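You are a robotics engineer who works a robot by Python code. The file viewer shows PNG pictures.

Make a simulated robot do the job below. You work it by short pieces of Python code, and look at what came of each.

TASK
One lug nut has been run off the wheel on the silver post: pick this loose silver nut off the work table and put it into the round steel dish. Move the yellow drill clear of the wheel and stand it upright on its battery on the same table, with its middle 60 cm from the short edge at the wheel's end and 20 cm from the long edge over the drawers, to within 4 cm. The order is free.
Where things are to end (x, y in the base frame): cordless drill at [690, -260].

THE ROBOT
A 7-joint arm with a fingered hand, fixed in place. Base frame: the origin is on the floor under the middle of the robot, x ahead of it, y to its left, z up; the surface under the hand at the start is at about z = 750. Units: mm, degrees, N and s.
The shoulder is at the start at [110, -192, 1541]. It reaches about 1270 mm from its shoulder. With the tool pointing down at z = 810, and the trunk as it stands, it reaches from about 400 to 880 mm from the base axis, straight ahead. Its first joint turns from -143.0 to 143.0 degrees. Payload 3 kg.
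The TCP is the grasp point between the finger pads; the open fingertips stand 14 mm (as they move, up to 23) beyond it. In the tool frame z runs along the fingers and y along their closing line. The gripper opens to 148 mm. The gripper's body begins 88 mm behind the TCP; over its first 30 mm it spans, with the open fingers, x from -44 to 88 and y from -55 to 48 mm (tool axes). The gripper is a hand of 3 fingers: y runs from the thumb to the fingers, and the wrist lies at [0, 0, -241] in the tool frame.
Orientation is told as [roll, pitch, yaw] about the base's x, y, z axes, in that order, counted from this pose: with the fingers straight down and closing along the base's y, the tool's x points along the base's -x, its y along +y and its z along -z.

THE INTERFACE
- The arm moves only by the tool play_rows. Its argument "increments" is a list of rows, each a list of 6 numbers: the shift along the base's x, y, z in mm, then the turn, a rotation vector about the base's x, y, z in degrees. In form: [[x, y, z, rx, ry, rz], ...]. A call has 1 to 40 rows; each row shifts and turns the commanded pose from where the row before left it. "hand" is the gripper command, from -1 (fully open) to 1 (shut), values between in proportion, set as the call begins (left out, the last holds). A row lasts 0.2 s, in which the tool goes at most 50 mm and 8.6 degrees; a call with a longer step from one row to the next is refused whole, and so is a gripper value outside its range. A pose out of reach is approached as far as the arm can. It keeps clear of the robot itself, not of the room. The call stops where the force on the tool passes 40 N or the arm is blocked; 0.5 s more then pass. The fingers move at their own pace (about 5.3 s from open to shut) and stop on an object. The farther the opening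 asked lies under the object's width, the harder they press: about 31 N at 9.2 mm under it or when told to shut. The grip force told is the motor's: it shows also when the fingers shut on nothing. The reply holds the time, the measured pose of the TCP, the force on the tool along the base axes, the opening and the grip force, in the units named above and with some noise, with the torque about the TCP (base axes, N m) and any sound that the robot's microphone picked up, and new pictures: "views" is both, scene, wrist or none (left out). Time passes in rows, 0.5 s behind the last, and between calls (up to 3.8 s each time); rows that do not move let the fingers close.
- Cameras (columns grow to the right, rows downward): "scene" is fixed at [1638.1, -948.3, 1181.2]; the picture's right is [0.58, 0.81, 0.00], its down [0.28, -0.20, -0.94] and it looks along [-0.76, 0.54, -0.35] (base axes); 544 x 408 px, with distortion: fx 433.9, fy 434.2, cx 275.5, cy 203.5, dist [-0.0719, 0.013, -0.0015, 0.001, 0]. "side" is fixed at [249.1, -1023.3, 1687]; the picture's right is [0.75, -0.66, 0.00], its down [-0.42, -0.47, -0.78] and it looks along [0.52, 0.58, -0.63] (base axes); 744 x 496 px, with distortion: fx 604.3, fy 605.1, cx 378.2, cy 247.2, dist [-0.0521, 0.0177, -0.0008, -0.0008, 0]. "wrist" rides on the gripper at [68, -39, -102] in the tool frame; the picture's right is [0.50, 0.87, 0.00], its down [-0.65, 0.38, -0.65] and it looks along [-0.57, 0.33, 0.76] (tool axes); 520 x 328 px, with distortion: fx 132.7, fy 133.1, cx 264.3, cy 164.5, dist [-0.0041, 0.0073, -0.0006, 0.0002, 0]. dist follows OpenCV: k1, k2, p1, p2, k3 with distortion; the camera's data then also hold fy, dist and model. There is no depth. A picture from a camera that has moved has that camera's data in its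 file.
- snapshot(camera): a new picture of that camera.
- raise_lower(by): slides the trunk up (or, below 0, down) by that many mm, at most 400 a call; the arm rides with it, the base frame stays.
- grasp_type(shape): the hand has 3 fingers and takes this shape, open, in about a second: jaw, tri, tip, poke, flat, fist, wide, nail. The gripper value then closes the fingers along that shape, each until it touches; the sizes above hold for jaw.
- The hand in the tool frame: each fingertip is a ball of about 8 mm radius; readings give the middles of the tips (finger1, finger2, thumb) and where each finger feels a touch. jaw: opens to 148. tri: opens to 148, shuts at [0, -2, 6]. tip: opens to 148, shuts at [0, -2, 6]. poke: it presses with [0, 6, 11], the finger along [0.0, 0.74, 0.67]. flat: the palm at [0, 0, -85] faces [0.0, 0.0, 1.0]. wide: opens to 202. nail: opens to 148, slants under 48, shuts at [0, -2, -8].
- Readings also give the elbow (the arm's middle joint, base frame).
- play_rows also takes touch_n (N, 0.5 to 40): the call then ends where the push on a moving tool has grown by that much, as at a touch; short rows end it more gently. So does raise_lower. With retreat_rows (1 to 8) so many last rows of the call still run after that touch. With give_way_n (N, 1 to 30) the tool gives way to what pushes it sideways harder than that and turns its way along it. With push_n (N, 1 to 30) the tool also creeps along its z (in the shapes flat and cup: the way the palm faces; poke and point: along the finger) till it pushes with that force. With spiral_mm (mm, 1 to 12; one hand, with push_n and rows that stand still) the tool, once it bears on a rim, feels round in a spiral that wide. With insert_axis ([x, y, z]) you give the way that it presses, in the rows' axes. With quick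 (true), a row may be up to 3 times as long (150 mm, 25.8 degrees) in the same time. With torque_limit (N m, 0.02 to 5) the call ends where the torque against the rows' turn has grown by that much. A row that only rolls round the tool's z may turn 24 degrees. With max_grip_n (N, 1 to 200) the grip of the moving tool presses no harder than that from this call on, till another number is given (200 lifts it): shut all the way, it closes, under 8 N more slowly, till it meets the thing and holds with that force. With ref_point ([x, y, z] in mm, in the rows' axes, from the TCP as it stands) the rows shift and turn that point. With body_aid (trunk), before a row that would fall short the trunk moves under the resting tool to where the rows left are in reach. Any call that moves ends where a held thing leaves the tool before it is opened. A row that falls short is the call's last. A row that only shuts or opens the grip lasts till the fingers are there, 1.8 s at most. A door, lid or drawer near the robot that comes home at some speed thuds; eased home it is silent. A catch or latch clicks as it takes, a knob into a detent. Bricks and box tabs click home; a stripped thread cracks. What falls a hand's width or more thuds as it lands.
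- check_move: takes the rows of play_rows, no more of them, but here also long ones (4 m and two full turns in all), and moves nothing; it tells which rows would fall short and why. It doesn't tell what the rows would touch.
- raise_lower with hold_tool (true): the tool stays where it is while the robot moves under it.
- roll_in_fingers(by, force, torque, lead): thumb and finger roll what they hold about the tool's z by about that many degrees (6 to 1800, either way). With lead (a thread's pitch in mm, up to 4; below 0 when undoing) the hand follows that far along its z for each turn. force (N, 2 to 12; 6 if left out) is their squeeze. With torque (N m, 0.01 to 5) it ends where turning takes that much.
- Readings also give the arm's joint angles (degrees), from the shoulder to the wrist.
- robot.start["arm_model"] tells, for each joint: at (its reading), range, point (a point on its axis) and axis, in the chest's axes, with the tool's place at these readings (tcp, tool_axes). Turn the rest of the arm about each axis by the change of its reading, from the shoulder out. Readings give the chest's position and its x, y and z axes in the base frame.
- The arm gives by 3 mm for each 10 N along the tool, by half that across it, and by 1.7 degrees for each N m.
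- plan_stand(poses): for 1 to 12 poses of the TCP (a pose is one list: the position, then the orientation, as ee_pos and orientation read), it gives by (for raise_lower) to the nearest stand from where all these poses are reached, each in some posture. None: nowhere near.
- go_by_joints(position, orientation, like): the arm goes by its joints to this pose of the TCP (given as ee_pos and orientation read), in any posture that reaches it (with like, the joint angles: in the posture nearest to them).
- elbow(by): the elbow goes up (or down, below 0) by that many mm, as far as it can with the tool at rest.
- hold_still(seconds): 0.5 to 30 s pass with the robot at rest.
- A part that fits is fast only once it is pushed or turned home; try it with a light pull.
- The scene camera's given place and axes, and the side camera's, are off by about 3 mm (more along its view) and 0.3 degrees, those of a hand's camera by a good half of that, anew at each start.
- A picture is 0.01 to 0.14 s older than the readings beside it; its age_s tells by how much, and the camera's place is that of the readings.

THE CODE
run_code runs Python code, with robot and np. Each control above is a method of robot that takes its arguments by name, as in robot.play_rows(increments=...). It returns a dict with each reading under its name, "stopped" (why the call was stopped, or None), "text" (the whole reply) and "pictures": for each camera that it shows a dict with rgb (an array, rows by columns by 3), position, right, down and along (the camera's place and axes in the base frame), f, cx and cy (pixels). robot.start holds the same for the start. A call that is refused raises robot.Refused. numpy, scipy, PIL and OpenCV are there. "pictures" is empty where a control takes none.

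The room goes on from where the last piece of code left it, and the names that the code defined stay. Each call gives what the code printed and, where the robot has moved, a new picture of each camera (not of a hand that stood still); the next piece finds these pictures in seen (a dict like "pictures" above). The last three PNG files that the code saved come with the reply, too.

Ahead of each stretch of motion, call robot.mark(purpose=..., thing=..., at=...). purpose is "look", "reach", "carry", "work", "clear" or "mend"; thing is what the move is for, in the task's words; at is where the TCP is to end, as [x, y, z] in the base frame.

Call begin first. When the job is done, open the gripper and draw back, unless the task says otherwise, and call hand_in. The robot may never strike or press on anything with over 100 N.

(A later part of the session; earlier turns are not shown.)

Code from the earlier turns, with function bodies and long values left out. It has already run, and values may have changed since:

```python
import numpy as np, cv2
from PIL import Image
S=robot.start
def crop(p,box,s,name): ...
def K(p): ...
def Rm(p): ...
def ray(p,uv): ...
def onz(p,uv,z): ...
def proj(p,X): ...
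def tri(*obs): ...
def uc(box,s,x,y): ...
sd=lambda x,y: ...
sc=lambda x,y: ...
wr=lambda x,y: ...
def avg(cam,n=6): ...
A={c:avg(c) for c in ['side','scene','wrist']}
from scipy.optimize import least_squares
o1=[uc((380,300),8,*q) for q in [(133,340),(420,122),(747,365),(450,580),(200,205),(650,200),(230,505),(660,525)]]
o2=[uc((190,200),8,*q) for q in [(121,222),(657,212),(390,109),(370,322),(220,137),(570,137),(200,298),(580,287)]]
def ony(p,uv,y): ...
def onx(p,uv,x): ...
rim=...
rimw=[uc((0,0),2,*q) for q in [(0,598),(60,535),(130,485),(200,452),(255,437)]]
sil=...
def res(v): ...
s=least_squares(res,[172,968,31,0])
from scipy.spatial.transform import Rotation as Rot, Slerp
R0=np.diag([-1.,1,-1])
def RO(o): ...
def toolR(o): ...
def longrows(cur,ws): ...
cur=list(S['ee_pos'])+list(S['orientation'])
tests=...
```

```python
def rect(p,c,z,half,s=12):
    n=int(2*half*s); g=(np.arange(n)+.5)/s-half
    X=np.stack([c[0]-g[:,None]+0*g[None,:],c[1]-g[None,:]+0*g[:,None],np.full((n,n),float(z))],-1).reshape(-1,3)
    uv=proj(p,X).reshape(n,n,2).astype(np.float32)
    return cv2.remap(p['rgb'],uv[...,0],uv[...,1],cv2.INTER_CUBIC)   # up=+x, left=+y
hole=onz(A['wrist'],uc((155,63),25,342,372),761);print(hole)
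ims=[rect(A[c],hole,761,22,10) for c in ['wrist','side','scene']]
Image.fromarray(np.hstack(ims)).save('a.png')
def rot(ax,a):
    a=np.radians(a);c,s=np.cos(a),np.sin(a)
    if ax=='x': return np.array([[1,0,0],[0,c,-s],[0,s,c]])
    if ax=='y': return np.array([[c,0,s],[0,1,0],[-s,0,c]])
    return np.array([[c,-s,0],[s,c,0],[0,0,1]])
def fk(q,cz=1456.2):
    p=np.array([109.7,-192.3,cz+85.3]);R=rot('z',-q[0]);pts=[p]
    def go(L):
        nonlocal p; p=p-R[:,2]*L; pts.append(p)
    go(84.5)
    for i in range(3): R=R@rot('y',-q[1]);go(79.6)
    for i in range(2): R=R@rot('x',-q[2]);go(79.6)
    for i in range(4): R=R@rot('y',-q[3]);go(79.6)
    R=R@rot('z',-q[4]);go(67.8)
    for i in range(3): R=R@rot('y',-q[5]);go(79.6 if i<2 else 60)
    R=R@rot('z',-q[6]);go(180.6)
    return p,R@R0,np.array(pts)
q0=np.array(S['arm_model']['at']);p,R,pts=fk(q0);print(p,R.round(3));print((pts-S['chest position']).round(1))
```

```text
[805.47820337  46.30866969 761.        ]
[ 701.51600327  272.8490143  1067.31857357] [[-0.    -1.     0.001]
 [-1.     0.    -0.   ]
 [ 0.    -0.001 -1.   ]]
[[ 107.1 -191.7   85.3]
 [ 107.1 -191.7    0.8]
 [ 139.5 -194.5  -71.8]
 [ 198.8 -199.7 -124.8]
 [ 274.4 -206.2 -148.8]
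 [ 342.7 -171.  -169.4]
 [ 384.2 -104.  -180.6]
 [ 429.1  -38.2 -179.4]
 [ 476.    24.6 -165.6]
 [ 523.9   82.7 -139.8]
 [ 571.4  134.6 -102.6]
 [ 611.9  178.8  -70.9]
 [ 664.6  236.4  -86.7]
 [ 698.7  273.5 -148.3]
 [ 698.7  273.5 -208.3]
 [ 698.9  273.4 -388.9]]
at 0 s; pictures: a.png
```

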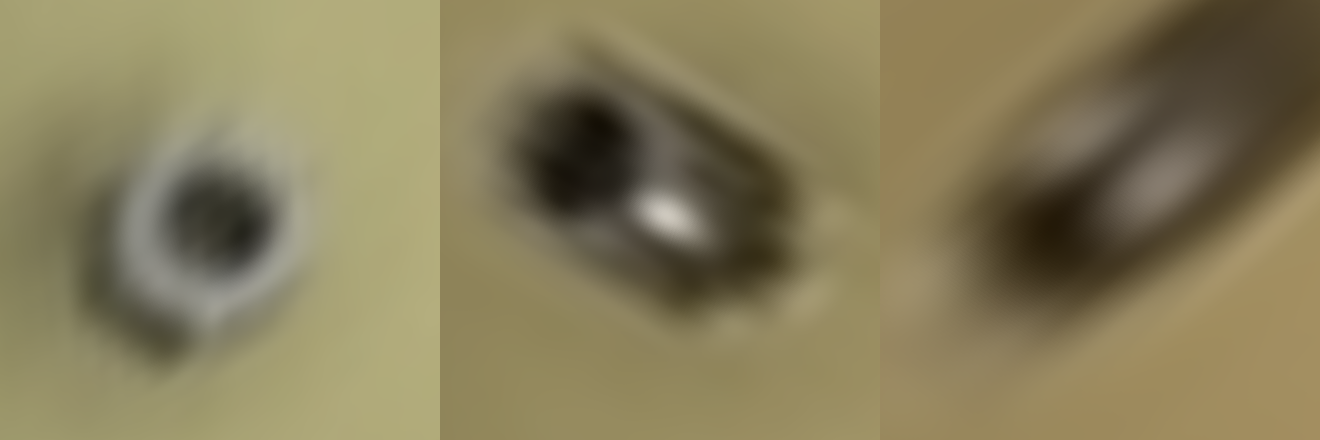

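```python
_fk=fk
def fk(q,cz=1456.2):
    q=np.array(q,float).copy();q[6]+=OFF;return _fk(q,cz)
for OFF in [90,-90]:
    if np.allclose(fk(q0)[1],R0,atol=.02): break
print(OFF)
lo,hi=np.array(S['arm_model']['range']).T
W=np.array([1,3,2,4,1,3,1.])
def ik(pose,q,cz,reg=0.05,qn=None):
    Rt=toolR(pose[3:]);qn=q if qn is None else qn
    def f(x):
        p,R,_=fk(x,cz)
        return np.r_[p-pose[:3],4*Rot.from_matrix(R@Rt.T).as_rotvec(degrees=True),reg*(x-qn)*np.sqrt(W),reg*15*((x-(lo+hi)/2)/((hi-lo)/2))**3]
    s=least_squares(f,np.clip(q,lo+1e-3,hi-1e-3),bounds=(lo,hi));return s.x,np.linalg.norm(s.fun[:6])
def sim(q,cur,ws,cz,n=8):
    for w in ws:
        sl=Slerp([0,1],Rot.concatenate([RO(cur[3:]),RO(w[3:])]));em=0
        for t in np.linspace(0,1,n+1)[1:]:
            q,e=ik(np.r_[np.array(cur[:3])*(1-t)+np.array(w[:3])*t,sl(t).as_euler('xyz',degrees=True)],q,cz);em=max(em,e)
        pts=fk(q,cz)[2];print(w,q.round(),round(em,1),'minz',pts[:-1,2].min().round(),'elbow',pts[9].round());cur=w
    return q
ws=[[806,47,940,0,0,-7],[806,47,760,0,0,-7],[806,30,860,0,0,-7],[865,-498,870,0,0,-45],[780,-200,940,0,-35,-20],[810,180,900,0,-78,0],[915,180,880,0,-78,0],[890,175,930,0,-78,0],[800,0,940,0,-78,-40],[690,-230,930,0,-78,-90],[690,-230,880,0,-78,-90],[690,-120,900,0,-78,-90]]
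sim(q0,cur,ws,1456.2)
print(robot.check_move(increments=longrows(cur,ws))['text'])
```

```text
90
[806, 47, 940, 0, 0, -7] [ 28.  21. -33.   7. -26. -34. -56.] 0.0 minz 1121.0 elbow [ 573.  -73. 1240.]
[806, 47, 760, 0, 0, -7] [ 12.  20. -19.   3. -18. -26. -56.] 0.0 minz 941.0 elbow [ 588.  -62. 1147.]
[806, 30, 860, 0, 0, -7] [ 29.  21. -30.   4. -24. -30. -55.] 0.0 minz 1041.0 elbow [ 581.  -92. 1209.]
[865, -498, 870, 0, 0, -45] [ 26.  26.  -3.   1.  -1. -27. -66.] 0.5 minz 1051.0 elbow [ 633. -411. 1248.]
[780, -200, 940, 0, -35, -20] [ -7.   6.  -4.  31. -23. -36. -77.] 0.0 minz 1003.0 elbow [ 407. -129. 1030.]
[810, 180, 900, 0, -78, 0] [-43.   7.  -1.  19. -71. -15. -18.] 0.0 minz 938.0 elbow [322.  21. 950.]
[915, 180, 880, 0, -78, 0] [-42.  12.   3.  11. -78. -12.   1.] 0.0 minz 918.0 elbow [419.  40. 987.]
[890, 175, 930, 0, -78, 0] [-39.  10.   0.  16. -67. -14. -20.] 0.0 minz 968.0 elbow [391.  31. 983.]
[800, 0, 940, 0, -78, -40] [-43.   9.  -0.  18. -78. -28.  -9.] 0.0 minz 978.0 elbow [359.  46. 979.]
[690, -230, 930, 0, -78, -90] [-19.  11.  -8.  15. -91. -39.   4.] 0.1 minz 968.0 elbow [ 431.   12. 1001.]
[690, -230, 880, 0, -78, -90] [-15.  11. -10.  12. -89. -38.  14.] 0.0 minz 918.0 elbow [438.   9. 995.]
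[690, -120, 900, 0, -78, -90] [  -9.   12.  -19.   10. -100.  -39.   17.] 28.9 minz 945.0 elbow [ 415.   67. 1032.]
would fall short: row 12 (row 12: joint 6 at its end (1 is at the shoulder); short by 79.0 mm and 0.0 degrees; another posture of the arm reaches the last pose; with body_aid the robot looks for a place from which the rows are in reach)
fingertips at the last pose, as now bent (base frame): [[729.0, -111.0, 830.0], [729.0, -140.0, 969.0], [606.0, -125.0, 900.0]]
at 0 s; pictures: scene, wrist, side
```

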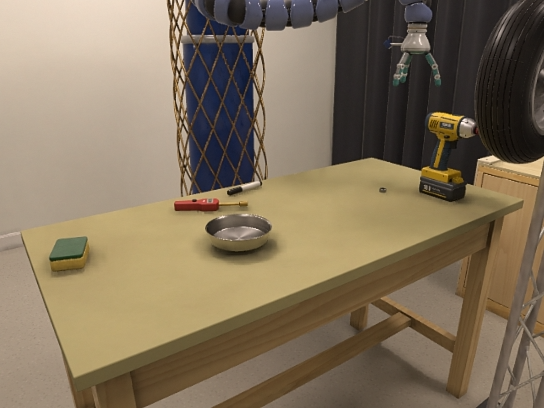

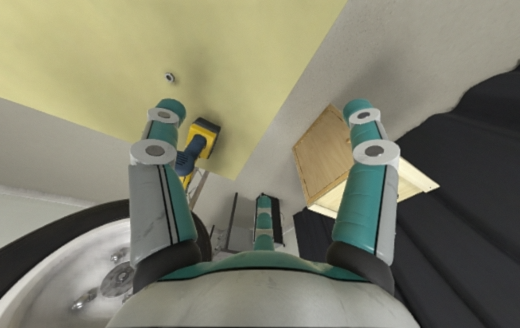

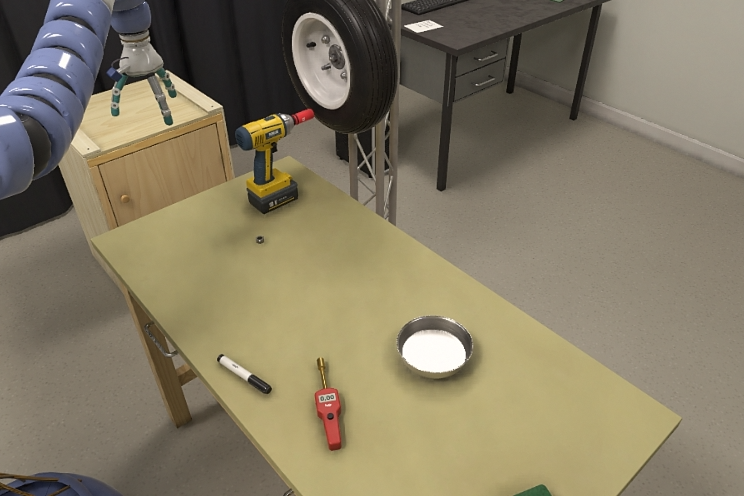

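```python
for yaw in [-75,-60,-45,-30,-15,0]:
    c,s_=np.cos(np.radians(yaw)),np.sin(np.radians(yaw))
    w2=ws[:8]+[[800,0,940,0,-78,yaw/2],[690-30*c,-260-30*s_,930,0,-78,yaw],[690-30*c,-260-30*s_,880,0,-78,yaw],[690-150*c,-260-150*s_,905,0,-78,yaw]]
    print(yaw,robot.check_move(increments=longrows(cur,w2))['text'].split('\n')[0])
    if yaw in(-60,-45,-30): sim(np.array([-39,10,0,16,-67,-14,-20.]),ws[7],[list(np.round(w).astype(int).tolist()) for w in w2[8:]],1456.2)
for pit in [0,-8,-12,-16,-20]:
    print(pit,robot.check_move(increments=longrows(cur,ws[:3]+[[850,-490,850,0,pit,-25],[850,-490,765,0,pit,-25]]))['text'].split('\n')[0])
sim(q0,cur,[[806,47,940,0,0,-7]],1456.2)
sim(np.array([28,21,-33,7,-26,-34,-56.]),[806,47,820,0,0,-7],[[806,47,760,0,0,-7],[806,47,800,0,0,-7],[820,-100,850,0,0,-15],[860,-495,850,0,0,-30],[860,-495,765,0,0,-30],[860,-495,850,0,0,-30]]+ws[4:8]+[[800,0,940,0,-78,-25],[670,-237,930,0,-78,-50],[670,-237,880,0,-78,-50],[595,-145,905,0,-78,-50]],1336.2)
```

```text
-75 every row is in reach
-60 every row is in reach
[800, 0, 940, 0, -78, -30] [-41.   6.  -1.  21. -75. -25. -16.] 0.0 minz 960.0 elbow [332.   8. 960.]
[675, -234, 930, 0, -78, -60] [-32.   2.  -1.  25. -82. -32. -15.] 0.0 minz 934.0 elbow [288. -66. 934.]
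[675, -234, 880, 0, -78, -60] [-29.   2.  -4.  23. -85. -30.  -7.] 0.0 minz 918.0 elbow [281. -60. 922.]
[615, -130, 905, 0, -78, -60] [-38.   3.  -9.  23. -98. -33.  -7.] 0.0 minz 940.0 elbow [232.  15. 940.]
-45 every row is in reach
[800, 0, 940, 0, -78, -22] [-38.   4.  -1.  23. -71. -22. -22.] 0.0 minz 949.0 elbow [315. -22. 949.]
[669, -239, 930, 0, -78, -45] [-30.  -2.  -1.  29. -75. -26. -22.] 0.0 minz 923.0 elbow [ 227. -117.  923.]
[669, -239, 880, 0, -78, -45] [-28.  -2.  -2.  26. -78. -25. -14.] 0.0 minz 909.0 elbow [ 220. -115.  909.]
[584, -154, 905, 0, -78, -45] [-43.  -3.  -8.  28. -93. -28. -14.] 0.0 minz 922.0 elbow [149. -64. 922.]
-30 would fall short: row 12 (row 12: the arm would meet the robot's body; short by 101.0 mm and 0.0 degrees; another posture of the arm reaches the last pose; with body_aid the robot looks for a place from which the rows are in reach)
[800, 0, 940, 0, -78, -15] [-35.   3.  -1.  24. -65. -19. -28.] 0.0 minz 943.0 elbow [303. -48. 943.]
[664, -245, 930, 0, -78, -30] [-22.  -5.   0.  31. -62. -20. -30.] 0.0 minz 921.0 elbow [ 176. -170.  921.]
[664, -245, 880, 0, -78, -30] [-21.  -5.  -0.  29. -68. -18. -21.] 0.0 minz 907.0 elbow [ 168. -168.  907.]
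[560, -185, 905, 0, -78, -30] [-42.  -8.  -7.  32. -84. -22. -19.] 0.0 minz 924.0 elbow [  79. -150.  924.]
-15 would fall short: row 10, 11, 12 (row 10: the arm would meet the robot's body; short by 32.0 mm and 1.0 degrees; another posture of the arm reaches the last pose; with body_aid the robot looks for a place from which the rows are in reach)
0 would fall short: row 12 (row 12: the arm would meet the robot's body; short by 107.0 mm and 0.0 degrees; the last pose is in reach with the trunk moved by 50.0 mm; with body_aid the robot looks for a place from which the rows are in reach)
0 would fall short: row 5 (row 5: the arm can't take that pose from this posture; short by 43.0 mm and 0.0 degrees; the last pose is in reach with the trunk moved by -50.0 mm; with body_aid the robot looks for a place from which the rows are in reach)
-8 every row is in reach
-12 every row is in reach
-16 every row is in reach
-20 every row is in reach
[806, 47, 940, 0, 0, -7] [ 28.  21. -33.   7. -26. -34. -56.] 0.0 minz 1121.0 elbow [ 573.  -73. 1240.]
[806, 47, 760, 0, 0, -7] [ 26.  20. -30.   6. -26. -32. -56.] 0.0 minz 941.0 elbow [ 575.  -73. 1088.]
[806, 47, 800, 0, 0, -7] [ 28.  21. -32.   6. -26. -33. -55.] 0.0 minz 981.0 elbow [ 575.  -76. 1113.]
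[820, -100, 850, 0, 0, -15] [ 41.  18. -36.  10. -38. -37. -65.] 0.0 minz 1031.0 elbow [ 562. -146. 1119.]
[860, -495, 850, 0, 0, -30] [ 45.  25. -16.   6.  -8. -34. -75.] 0.0 minz 1031.0 elbow [ 607. -425. 1158.]
[860, -495, 765, 0, 0, -30] [ 37.  26. -10.   2.  -4. -28. -77.] 0.0 minz 946.0 elbow [ 619. -423. 1132.]
[860, -495, 850, 0, 0, -30] [ 49.  28. -18.   2.  -3. -31. -73.] 0.0 minz 1031.0 elbow [ 609. -439. 1194.]
[780, -200, 940, 0, -35, -20] [   2.    9.  -31.   31.  -73.  -32. -106.] 0.2 minz 1013.0 elbow [4.320e+02 1.000e+00 1.069e+03]
[810, 180, 900, 0, -78, 0] [-26.   6. -18.  22. -79. -13. -48.] 0.0 minz 897.0 elbow [295.  82. 897.]
[915, 180, 880, 0, -78, 0] [-21.  11. -13.  17. -77. -13. -34.] 0.0 minz 907.0 elbow [403.  63. 907.]
[890, 175, 930, 0, -78, 0] [-20.   9. -16.  20. -73. -13. -49.] 0.0 minz 922.0 elbow [376.  77. 924.]
[800, 0, 940, 0, -78, -25] [-28.   6. -14.  25. -86. -20. -42.] 0.0 minz 890.0 elbow [311.  58. 898.]
[670, -237, 930, 0, -78, -50] [-25.   1. -13.  31. -93. -24. -41.] 0.0 minz 860.0 elbow [256. -14. 868.]
[670, -237, 880, 0, -78, -50] [-23.   0. -13.  29. -94. -23. -33.] 0.0 minz 848.0 elbow [243. -24. 848.]
[595, -145, 905, 0, -78, -50] [ -41.    0.  -16.   30. -107.  -27.  -30.] 0.0 minz 862.0 elbow [176.  22. 864.]
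at 0 s; pictures: scene, wrist, side
```

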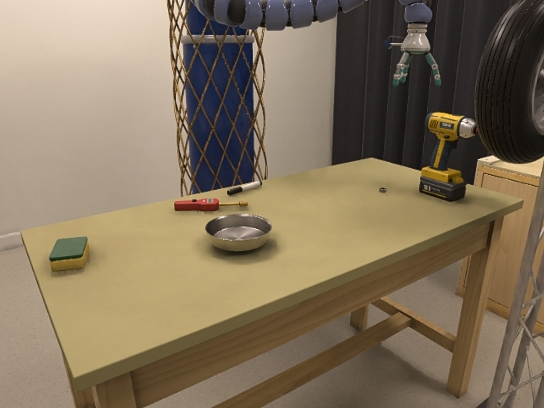

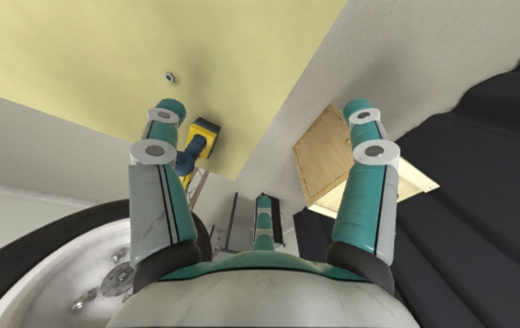

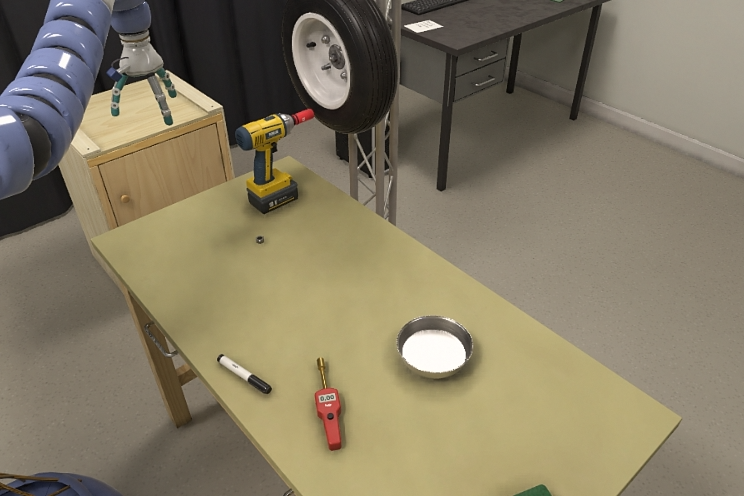

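```python
from scipy.interpolate import PchipInterpolator
def path(cur,ws,v=38,w=6.5,ramp=3):
    X=np.array([cur]+list(ws),float)
    seg=[max(np.linalg.norm(X[i+1,:3]-X[i,:3])/v,np.degrees((RO(X[i+1,3:])*RO(X[i,3:]).inv()).magnitude())/w,1e-3) for i in range(len(X)-1)]
    t=np.r_[0,np.cumsum(seg)];f=PchipInterpolator(t,X)
    tt=np.linspace(0,t[-1],600);Y=f(tt);Rs=RO(Y[:,3:])
    ds=np.maximum(np.linalg.norm(np.diff(Y[:,:3],axis=0),axis=1)/v,np.degrees((Rs[1:]*Rs[:-1].inv()).magnitude())/w)
    s=np.r_[0,np.cumsum(ds)]
    n=1
    while True:
        i=np.arange(n);pr=np.minimum(1,np.minimum(i+.7,n-i-.3)/ramp)
        if pr.sum()>=s[-1]:break
        n+=1
    ss=np.cumsum(pr)/pr.sum()*s[-1]
    return longrows(cur,f(np.interp(ss,s,tt)))
def pose(r): return [float(x) for x in list(r['ee_pos'])+list(r['orientation'])]
robot.mark(purpose='reach',thing='loose silver lug nut',at=[806,47,758])
r=robot.grasp_type(shape='nail');print(r['text'])
goal=[806,47,795,0,0,-7]
rows=path(pose(r),[[782,85,905,0,0,-6],goal])
c=robot.check_move(increments=rows)['text'];print(len(rows),c)
if c.startswith('every'):
    r=robot.play_rows(increments=rows,hand=0.52);print(r['text'])
```

```text
t: 0.9
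ee_pos: [703.9, 272.3, 1064.8]
orientation: [0.1, 0.1, 0.1]
force: [0.8, -0.3, 0.1]
moment: [0.01, 0.0, 0.01]
width: 147.7
grasp_force: 0.0
shape: nail
fingertips: [[70.8, 40.8, 6.1], [-70.9, 41.0, 5.5], [-0.1, -81.7, 6.0]]
joint angles: [4.9, 24.1, -31.0, 9.4, -17.6, -39.3, -42.5]
elbow: [525.1, 83.7, 1316.8]
trunk travel left (down, up): [-659.0, 231.0]
chest position: [2.7, -0.5, 1456.2]
chest axes: [[1.0, 0.0, -0.0019], [0.0, 1.0, 0.0002], [0.0019, -0.0002, 1.0]]
13 every row is in reach
fingertips at the last pose, as now bent (base frame): [[739.0, 97.0, 789.0], [880.0, 79.0, 790.0], [794.0, -34.0, 790.0]]
t: 4.6
ee_pos: [804.0, 46.5, 796.3]
orientation: [0.1, -0.1, -7.2]
force: [0.1, -0.6, -0.1]
moment: [0.02, 0.01, -0.05]
width: 35.7
grasp_force: 0.0
shape: nail
fingertips: [[21.5, 12.8, -6.9], [-21.6, 13.1, -8.4], [0.5, -26.1, -8.1]]
joint angles: [19.6, 19.9, -24.7, 3.7, -22.7, -28.1, -54.9]
elbow: [579.5, -74.2, 1168.8]
joints allow a turn about the tool's z of: [230.0, -120.0]
trunk travel left (down, up): [-659.0, 231.0]
chest position: [2.4, -0.3, 1456.7]
chest axes: [[1.0, 0.0001, -0.0021], [-0.0001, 1.0, 0.0009], [0.0021, -0.0009, 1.0]]
at 5 s; pictures: scene, wrist, side
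```

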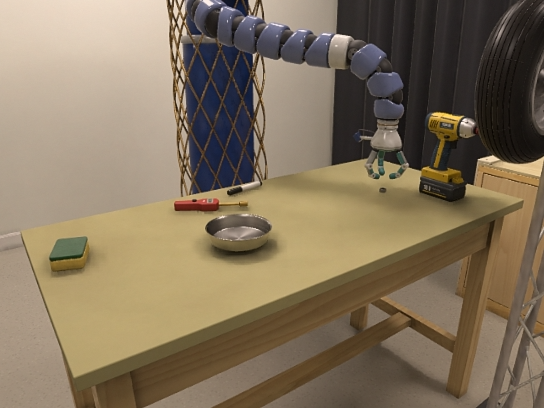

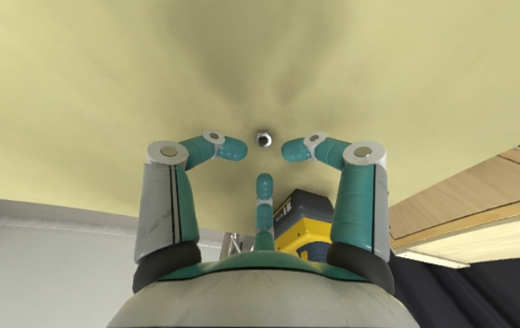

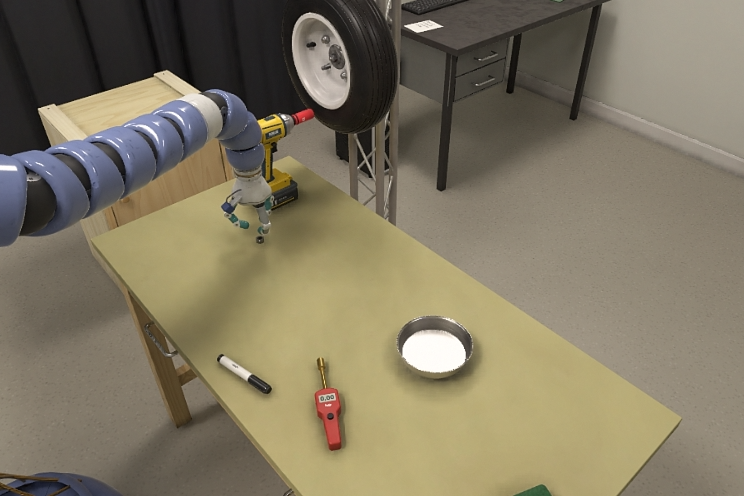

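```python
B={c:avg(c,4) for c in ['wrist','scene','side']}
crop(B['wrist'],(210,110,320,200),9,'a.png')
Image.fromarray(rect(B['wrist'],[805,46],761,25,14)).save('b.png')
crop(B['scene'],(355,135,420,205),12,'c.png')
T=np.array(r['ee_pos'])+np.array(r['fingertips'])@toolR(r['orientation']).T
print(T,(proj(B['wrist'],T)-(210,110)+.5)*9,(proj(B['scene'],T)-(355,135)+.5)*12)
print(B['wrist']['position'])
```

```text
[[784.26033353  61.88327569 803.18479459]
 [827.05508557  56.7767864  804.76053727]
 [800.21703235  20.65624846 804.35354966]] [[712.50273968 370.10705279]
 [491.7472915  645.09344281]
 [250.11273083 366.44798496]] [[319.64015436 458.62648742]
 [436.64827642 495.59686746]
 [257.32673779 495.93047757]]
[731.3  16.6 897.9]
at 5 s; pictures: a.png, b.png, c.png
```

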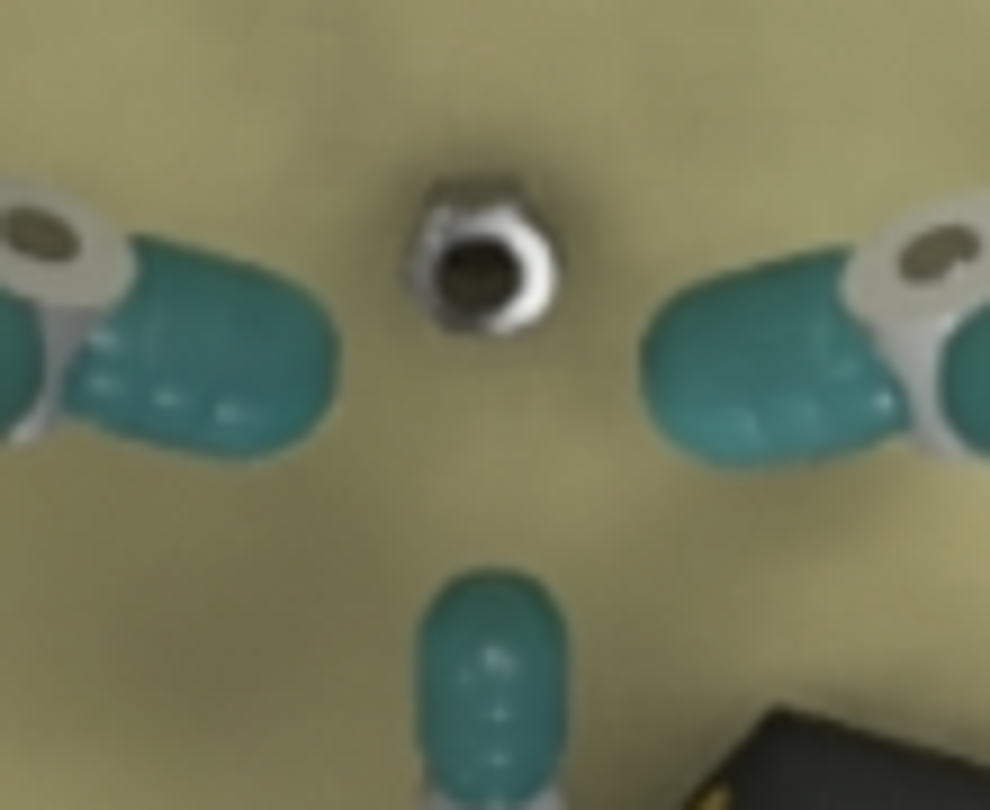

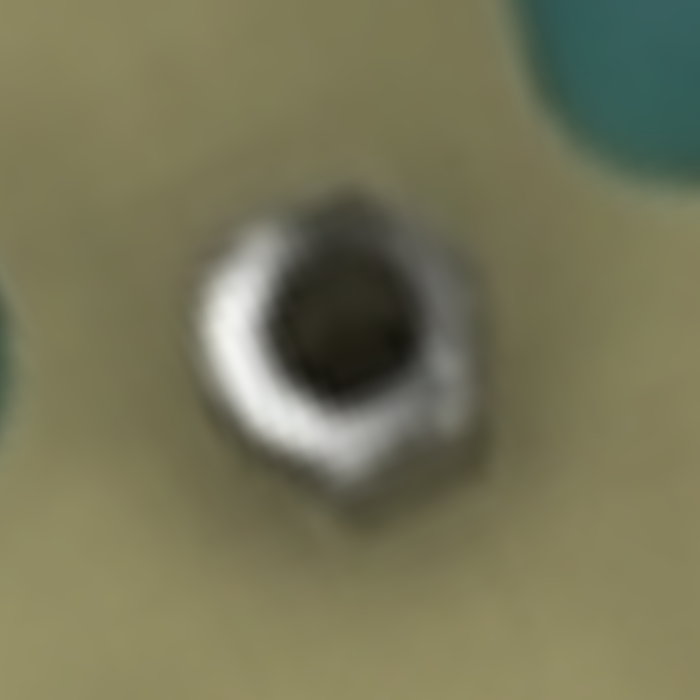

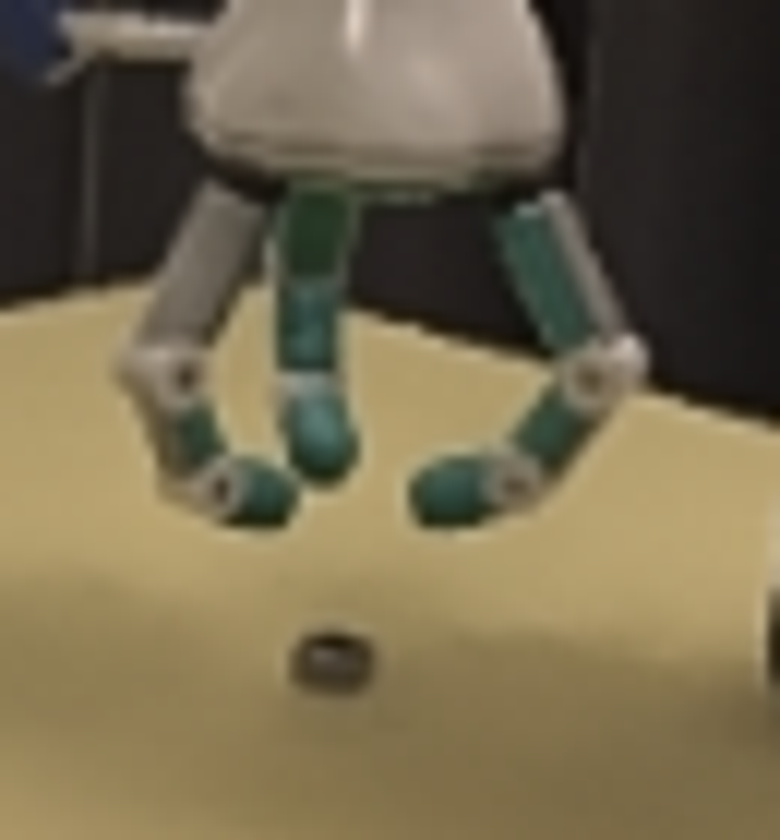

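```python
robot.mark(purpose='reach',thing='loose silver lug nut',at=[806.5,46.5,751])
rows=[[.8,0,-5,0,0,1.5],[.7,0,-5,0,0,1.5],[.5,0,-5,0,0,1.2],[.2,0,-5,0,0,1]]+[[0,0,-5,0,0,0]]*3+[[0,0,-4,0,0,0],[0,0,-3,0,0,0]]+[[0,0,-1.2,0,0,0]]*7
r=robot.play_rows(increments=rows,touch_n=2.5,views='both');print(r['text'])
crop(r['pictures']['wrist'],(210,110,320,200),9,'a.png')
crop(r['pictures']['scene'],(355,135,420,205),12,'c.png')
```

```text
t: 8.1
ee_pos: [806.8, 47.4, 749.8]
orientation: [-0.1, 0.1, -2.2]
force: [0.0, 0.4, -0.2]
moment: [0.0, 0.0, 0.01]
width: 36.0
grasp_force: 0.1
shape: nail
fingertips: [[21.5, 12.8, -6.9], [-21.9, 12.8, -9.1], [0.5, -26.1, -8.1]]
joint angles: [10.9, 21.1, -18.8, 1.6, -16.6, -25.1, -60.0]
elbow: [594.8, -61.8, 1156.2]
joints allow a turn about the tool's z of: [240.0, -110.0]
trunk travel left (down, up): [-659.0, 231.0]
chest position: [2.5, -0.3, 1456.7]
chest axes: [[1.0, 0.0, -0.0021], [0.0, 1.0, 0.0008], [0.0021, -0.0008, 1.0]]
stopped in row 15: the force on the tool changed by as much as was asked; the commanded pose now lies on the row's line, as far along as the tool got
at 8 s; pictures: scene, wrist, side, a.png, c.png
```

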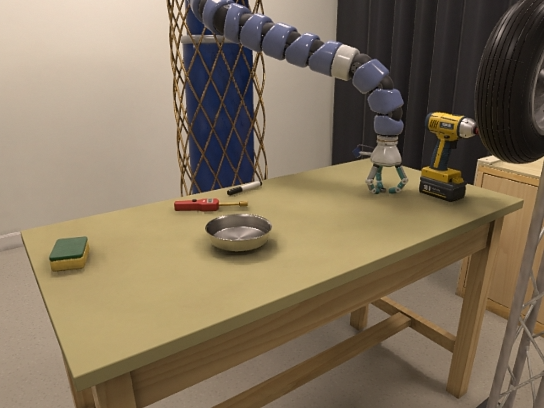

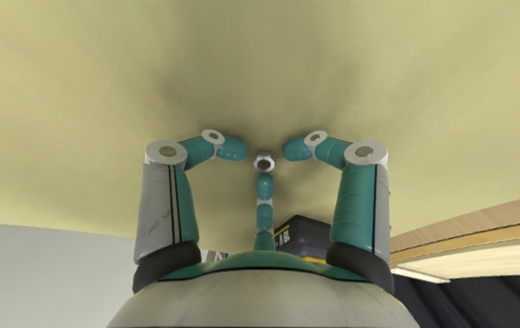

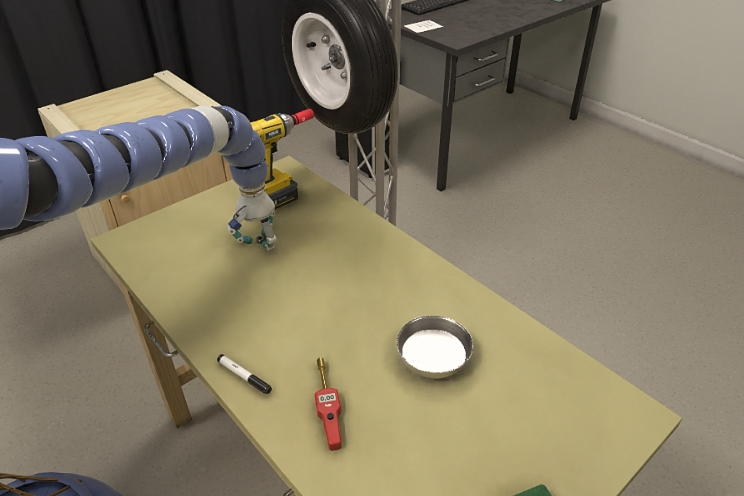

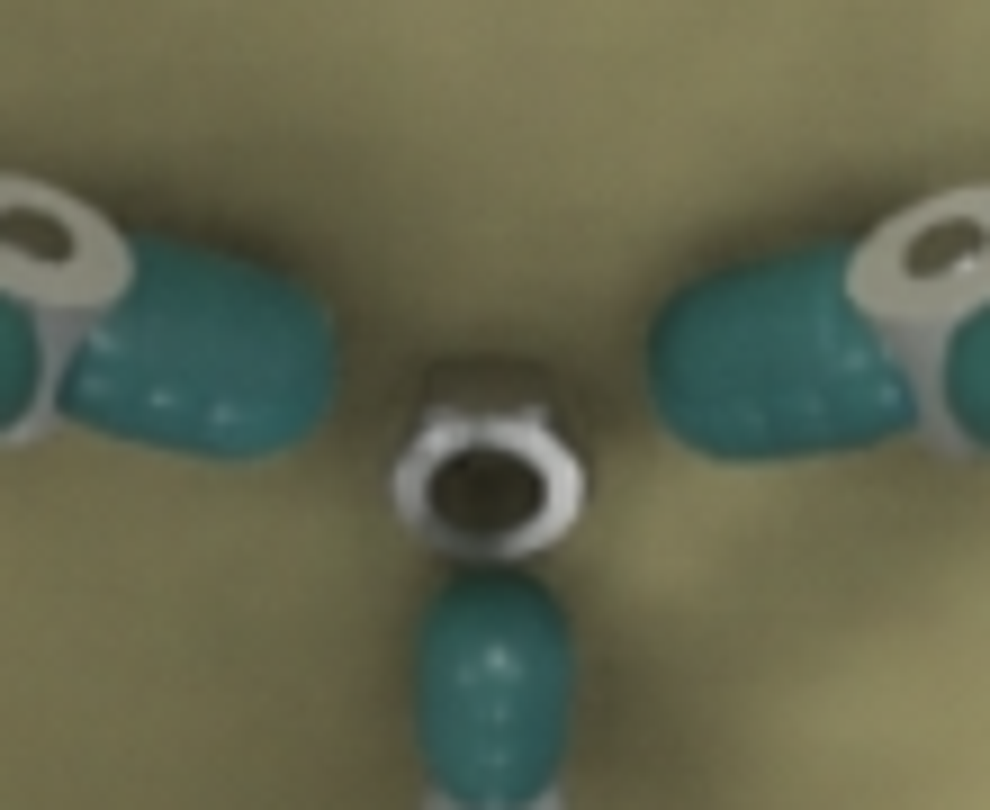

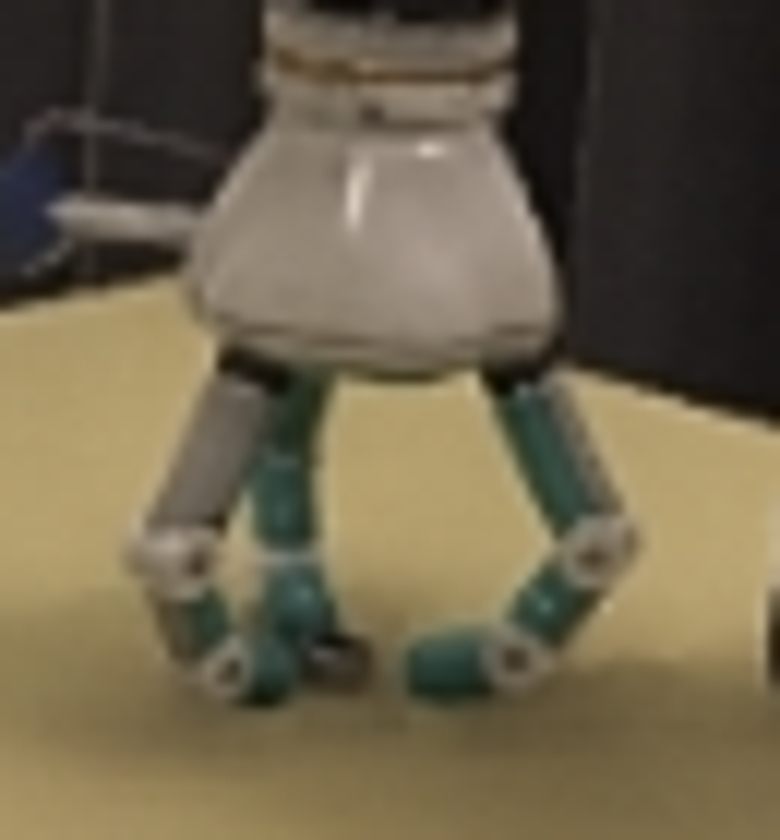

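```python
r=robot.play_rows(increments=[[0,0,0,0,0,0]]*6,hand=1,max_grip_n=6,push_n=3,views='wrist');print(r['text'])
crop(r['pictures']['wrist'],(210,110,320,200),9,'a.png')
```

```text
t: 10.5
ee_pos: [805.6, 46.8, 748.2]
orientation: [0.0, 0.1, -2.2]
force: [0.0, 1.1, 2.3]
mean force: [0.15, 0.45, 2.03]
moment: [0.0, 0.0, 0.03]
width: 17.9
grasp_force: 5.8
shape: nail
fingertips: [[12.7, 7.3, -8.8], [-12.6, 8.1, -9.3], [0.0, -17.1, -9.2]]
touch: [[9.3, 5.2, -8.1], [-8.9, 4.2, -7.4], [0.2, -11.1, -9.0]]
joint angles: [10.9, 21.1, -18.8, 1.6, -16.6, -25.0, -60.0]
elbow: [594.8, -61.8, 1156.2]
joints allow a turn about the tool's z of: [240.0, -110.0]
trunk travel left (down, up): [-659.0, 231.0]
chest position: [2.3, -0.2, 1456.7]
chest axes: [[1.0, 0.0001, -0.002], [-0.0001, 1.0, 0.0008], [0.002, -0.0008, 1.0]]
at 11 s; pictures: scene, wrist, side, a.png
```

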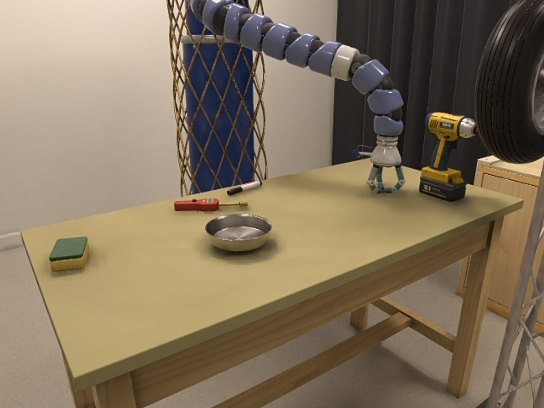

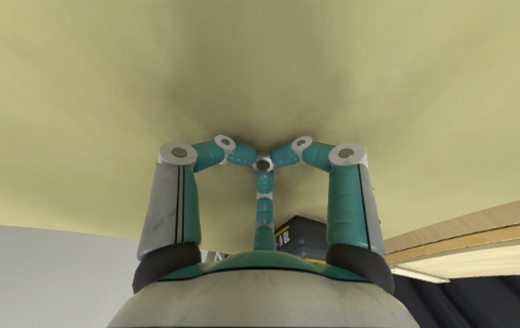

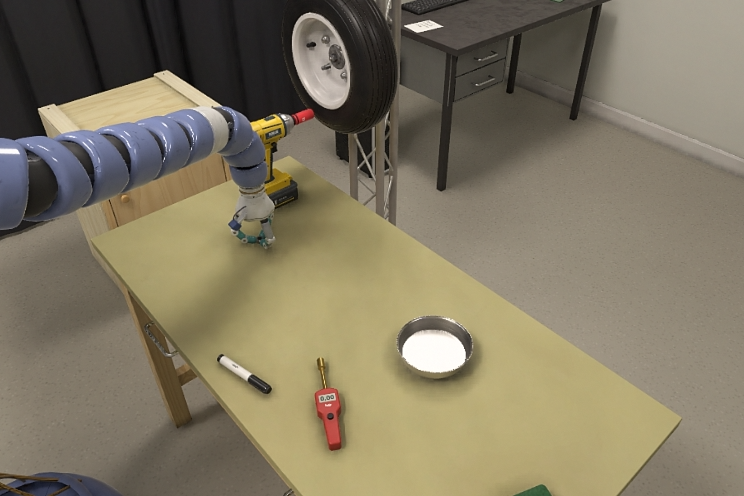

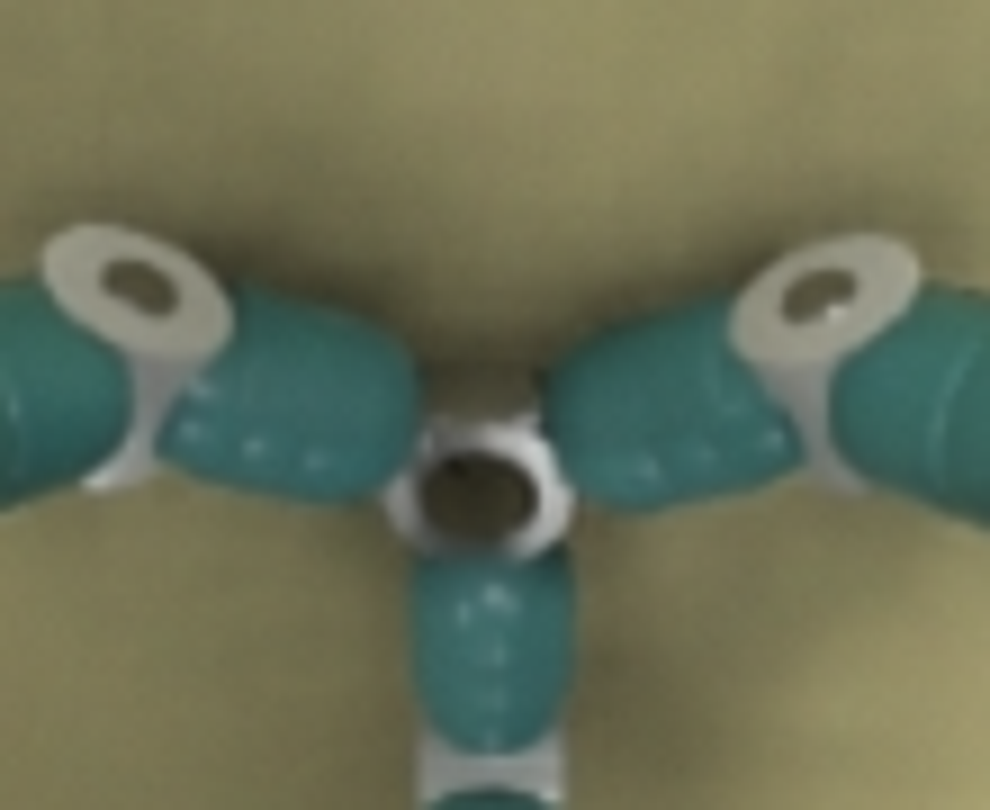

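```python
robot.mark(purpose='carry',thing='loose silver lug nut',at=[863,-498,753])
p=pose(r)
lift=[[0,0,4,0,0,0],[0,0,8,0,0,0],[0,0,8,0,0,0]]
p[2]+=20
rows=lift+path(p,[[806,35,805,0,0,-3],[815,-60,850,0,0,-7],[850,-380,865,0,0,-21],[863,-498,850,0,0,-25]],v=36)
c=robot.check_move(increments=rows)['text'];print(len(rows),c)
if c.startswith('every'):
    r=robot.play_rows(increments=rows);print(r['text'])
```

```text
22 would fall short: row 22 (row 22: the arm can't take that pose from this posture; short by 4.0 mm and 0.0 degrees; the last pose is in reach with the trunk moved by -50.0 mm; with body_aid the robot looks for a place from which the rows are in reach)
fingertips at the last pose, as now bent (base frame): [[856.0, -485.0, 858.0], [879.0, -496.0, 858.0], [857.0, -513.0, 858.0]]
at 11 s; pictures: scene, wrist, side
```

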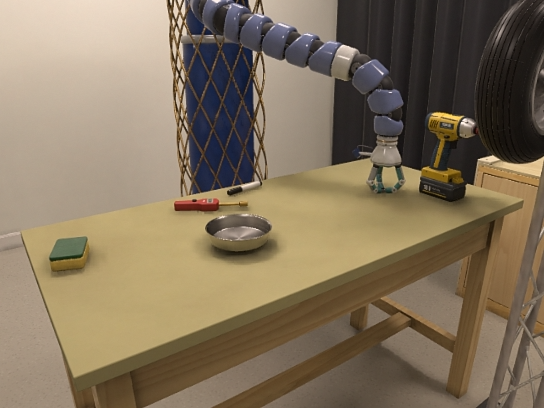

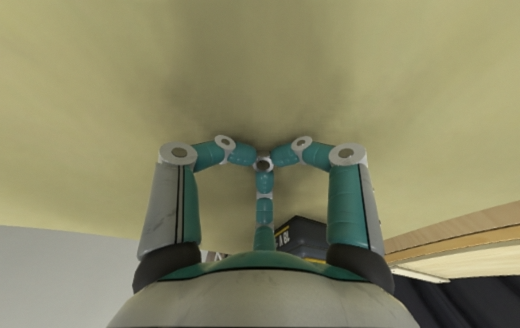

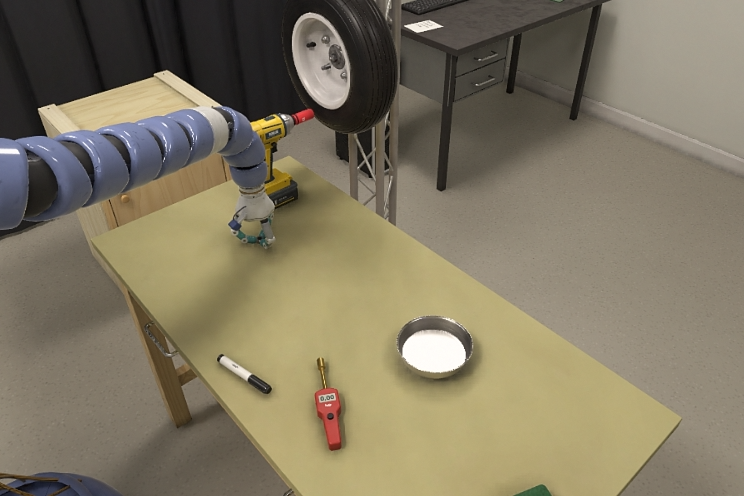

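```python
rows=lift+path(p,[[806,35,805,0,0,-3],[815,-60,855,0,0,-7],[850,-380,885,0,0,-21],[863,-498,885,0,0,-25]],v=36)
c=robot.check_move(increments=rows)['text'];print(len(rows),c)
if c.startswith('every'):
    r=robot.play_rows(increments=rows);print(r['text'])
    C={c:avg(c,3) for c in ['wrist','scene','side']}
    crop(C['wrist'],(150,50,380,220),4,'a.png')
    Image.fromarray(rect(C['wrist'],[863,-498],792,100,4)).save('b.png')
    crop(C['scene'],(190,110,290,265),6,'c.png')
```

```text
23 every row is in reach
fingertips at the last pose, as now bent (base frame): [[856.0, -485.0, 893.0], [879.0, -496.0, 893.0], [857.0, -513.0, 893.0]]
t: 13.2
ee_pos: [826.8, -145.2, 868.5]
orientation: [0.0, -0.2, -10.7]
force: [-0.1, -0.3, 0.1]
moment: [0.01, -0.01, 0.0]
width: 5.7
grasp_force: 0.0
shape: nail
fingertips: [[9.4, 4.8, -8.0], [-7.9, 5.2, -8.7], [0.1, -12.6, -7.2]]
joint angles: [49.5, 22.6, -34.2, 1.0, -20.7, -28.5, -60.3]
elbow: [582.9, -226.5, 1236.5]
joints allow a turn about the tool's z of: [250.0, -110.0]
trunk travel left (down, up): [-658.0, 232.0]
chest position: [3.7, -1.5, 1455.6]
chest axes: [[1.0, 0.0001, -0.002], [-0.0001, 1.0, 0.0018], [0.002, -0.0018, 1.0]]
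stopped in row 12: the held thing left the tool; the commanded pose is now the measured one
at 13 s; pictures: scene, wrist, side, a.png, b.png, c.png
```

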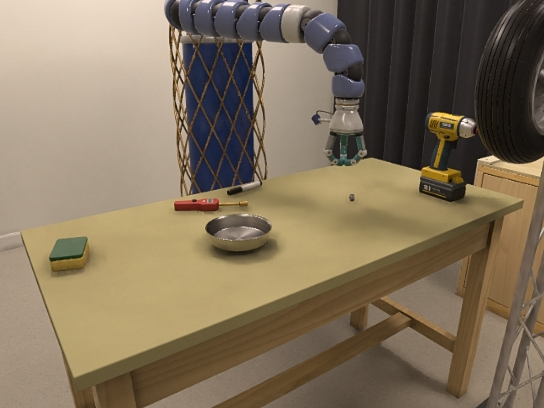

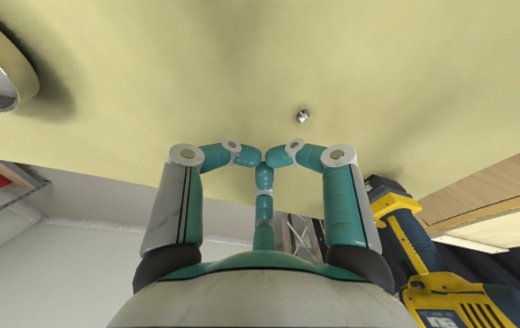

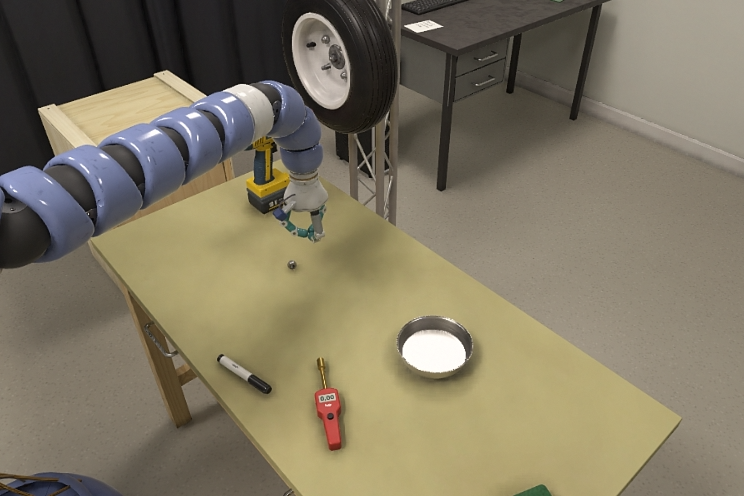

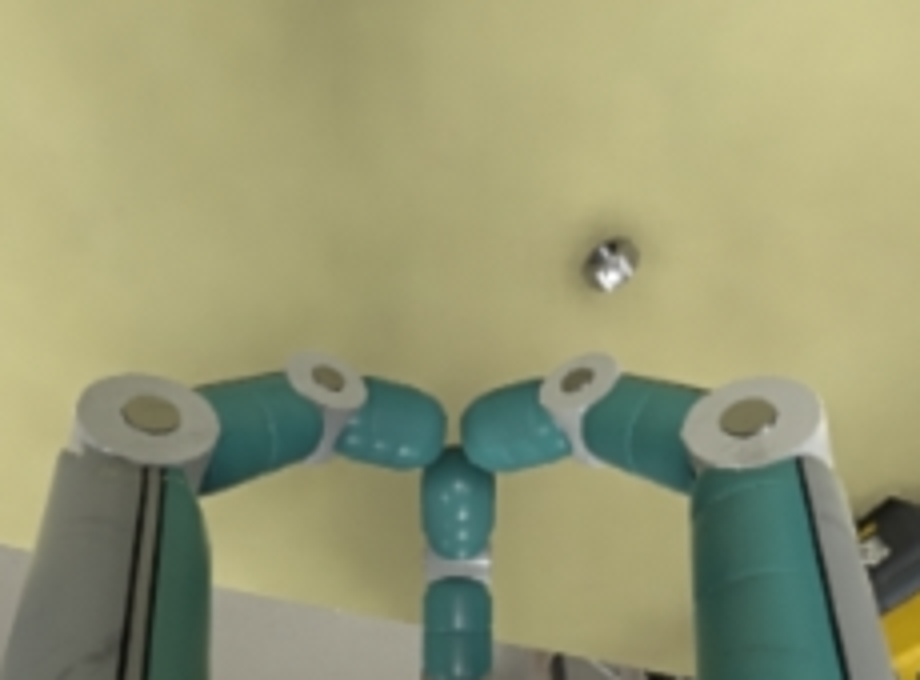

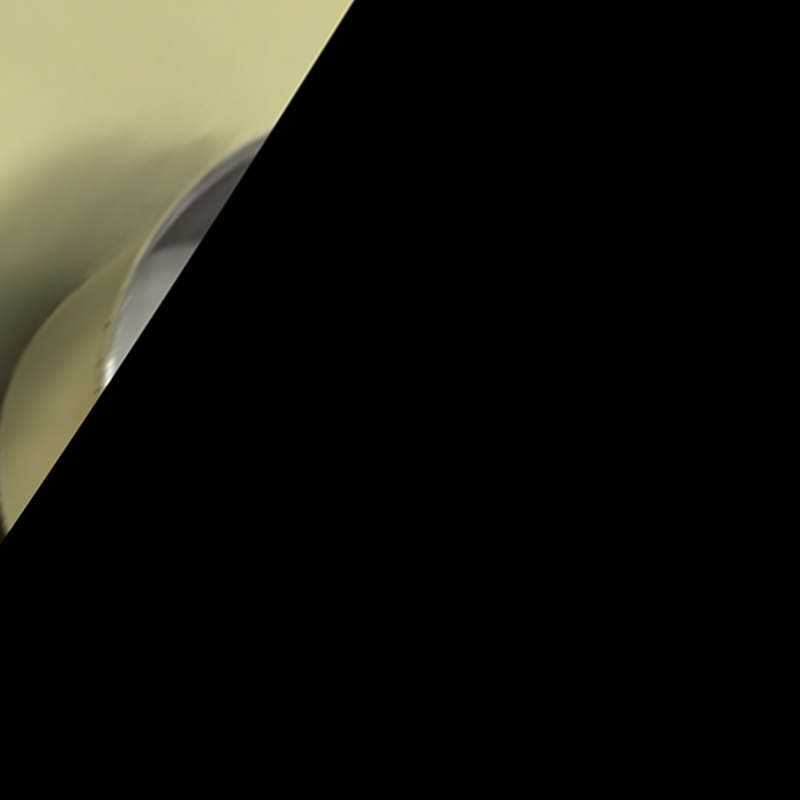

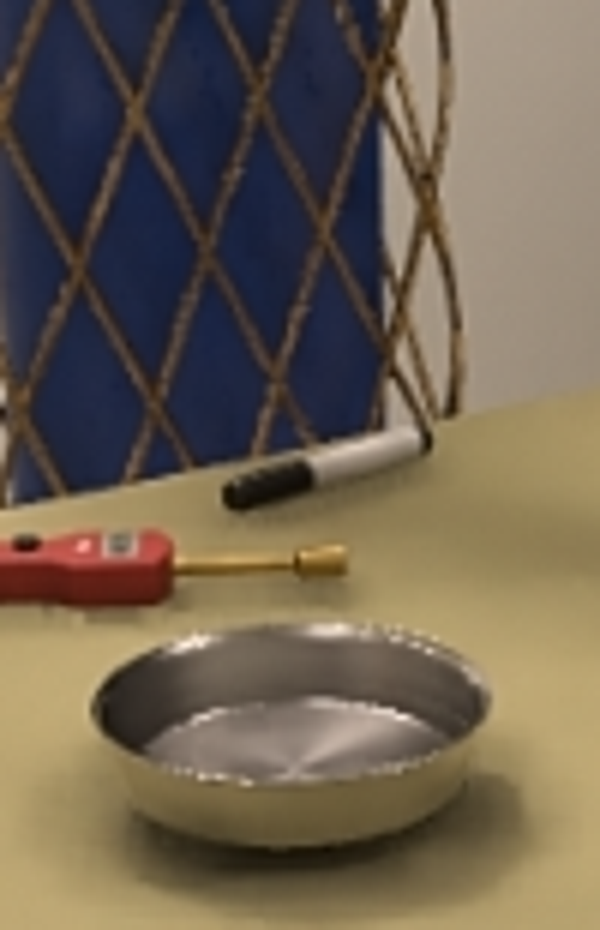

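```python
C={c:avg(c,8) for c in ['wrist','scene','side']}
crop(C['wrist'],(288,101,318,131),24,'a.png')
crop(C['scene'],(342,187,362,207),30,'b.png')
crop(C['side'],(282,255,302,275),30,'c.png')
print(tri((C['wrist'],(302.3,115.7)),(C['scene'],(351.5,197)),(C['side'],(292,264.5))))
print(onz(C['wrist'],(302.3,115.7),759))
```

```text
(array([810. , -87.9, 763.1]), [1.3, 0.8, 1.7])
[809.76635403 -86.46085843 759.        ]
at 13 s; pictures: a.png, b.png, c.png
```

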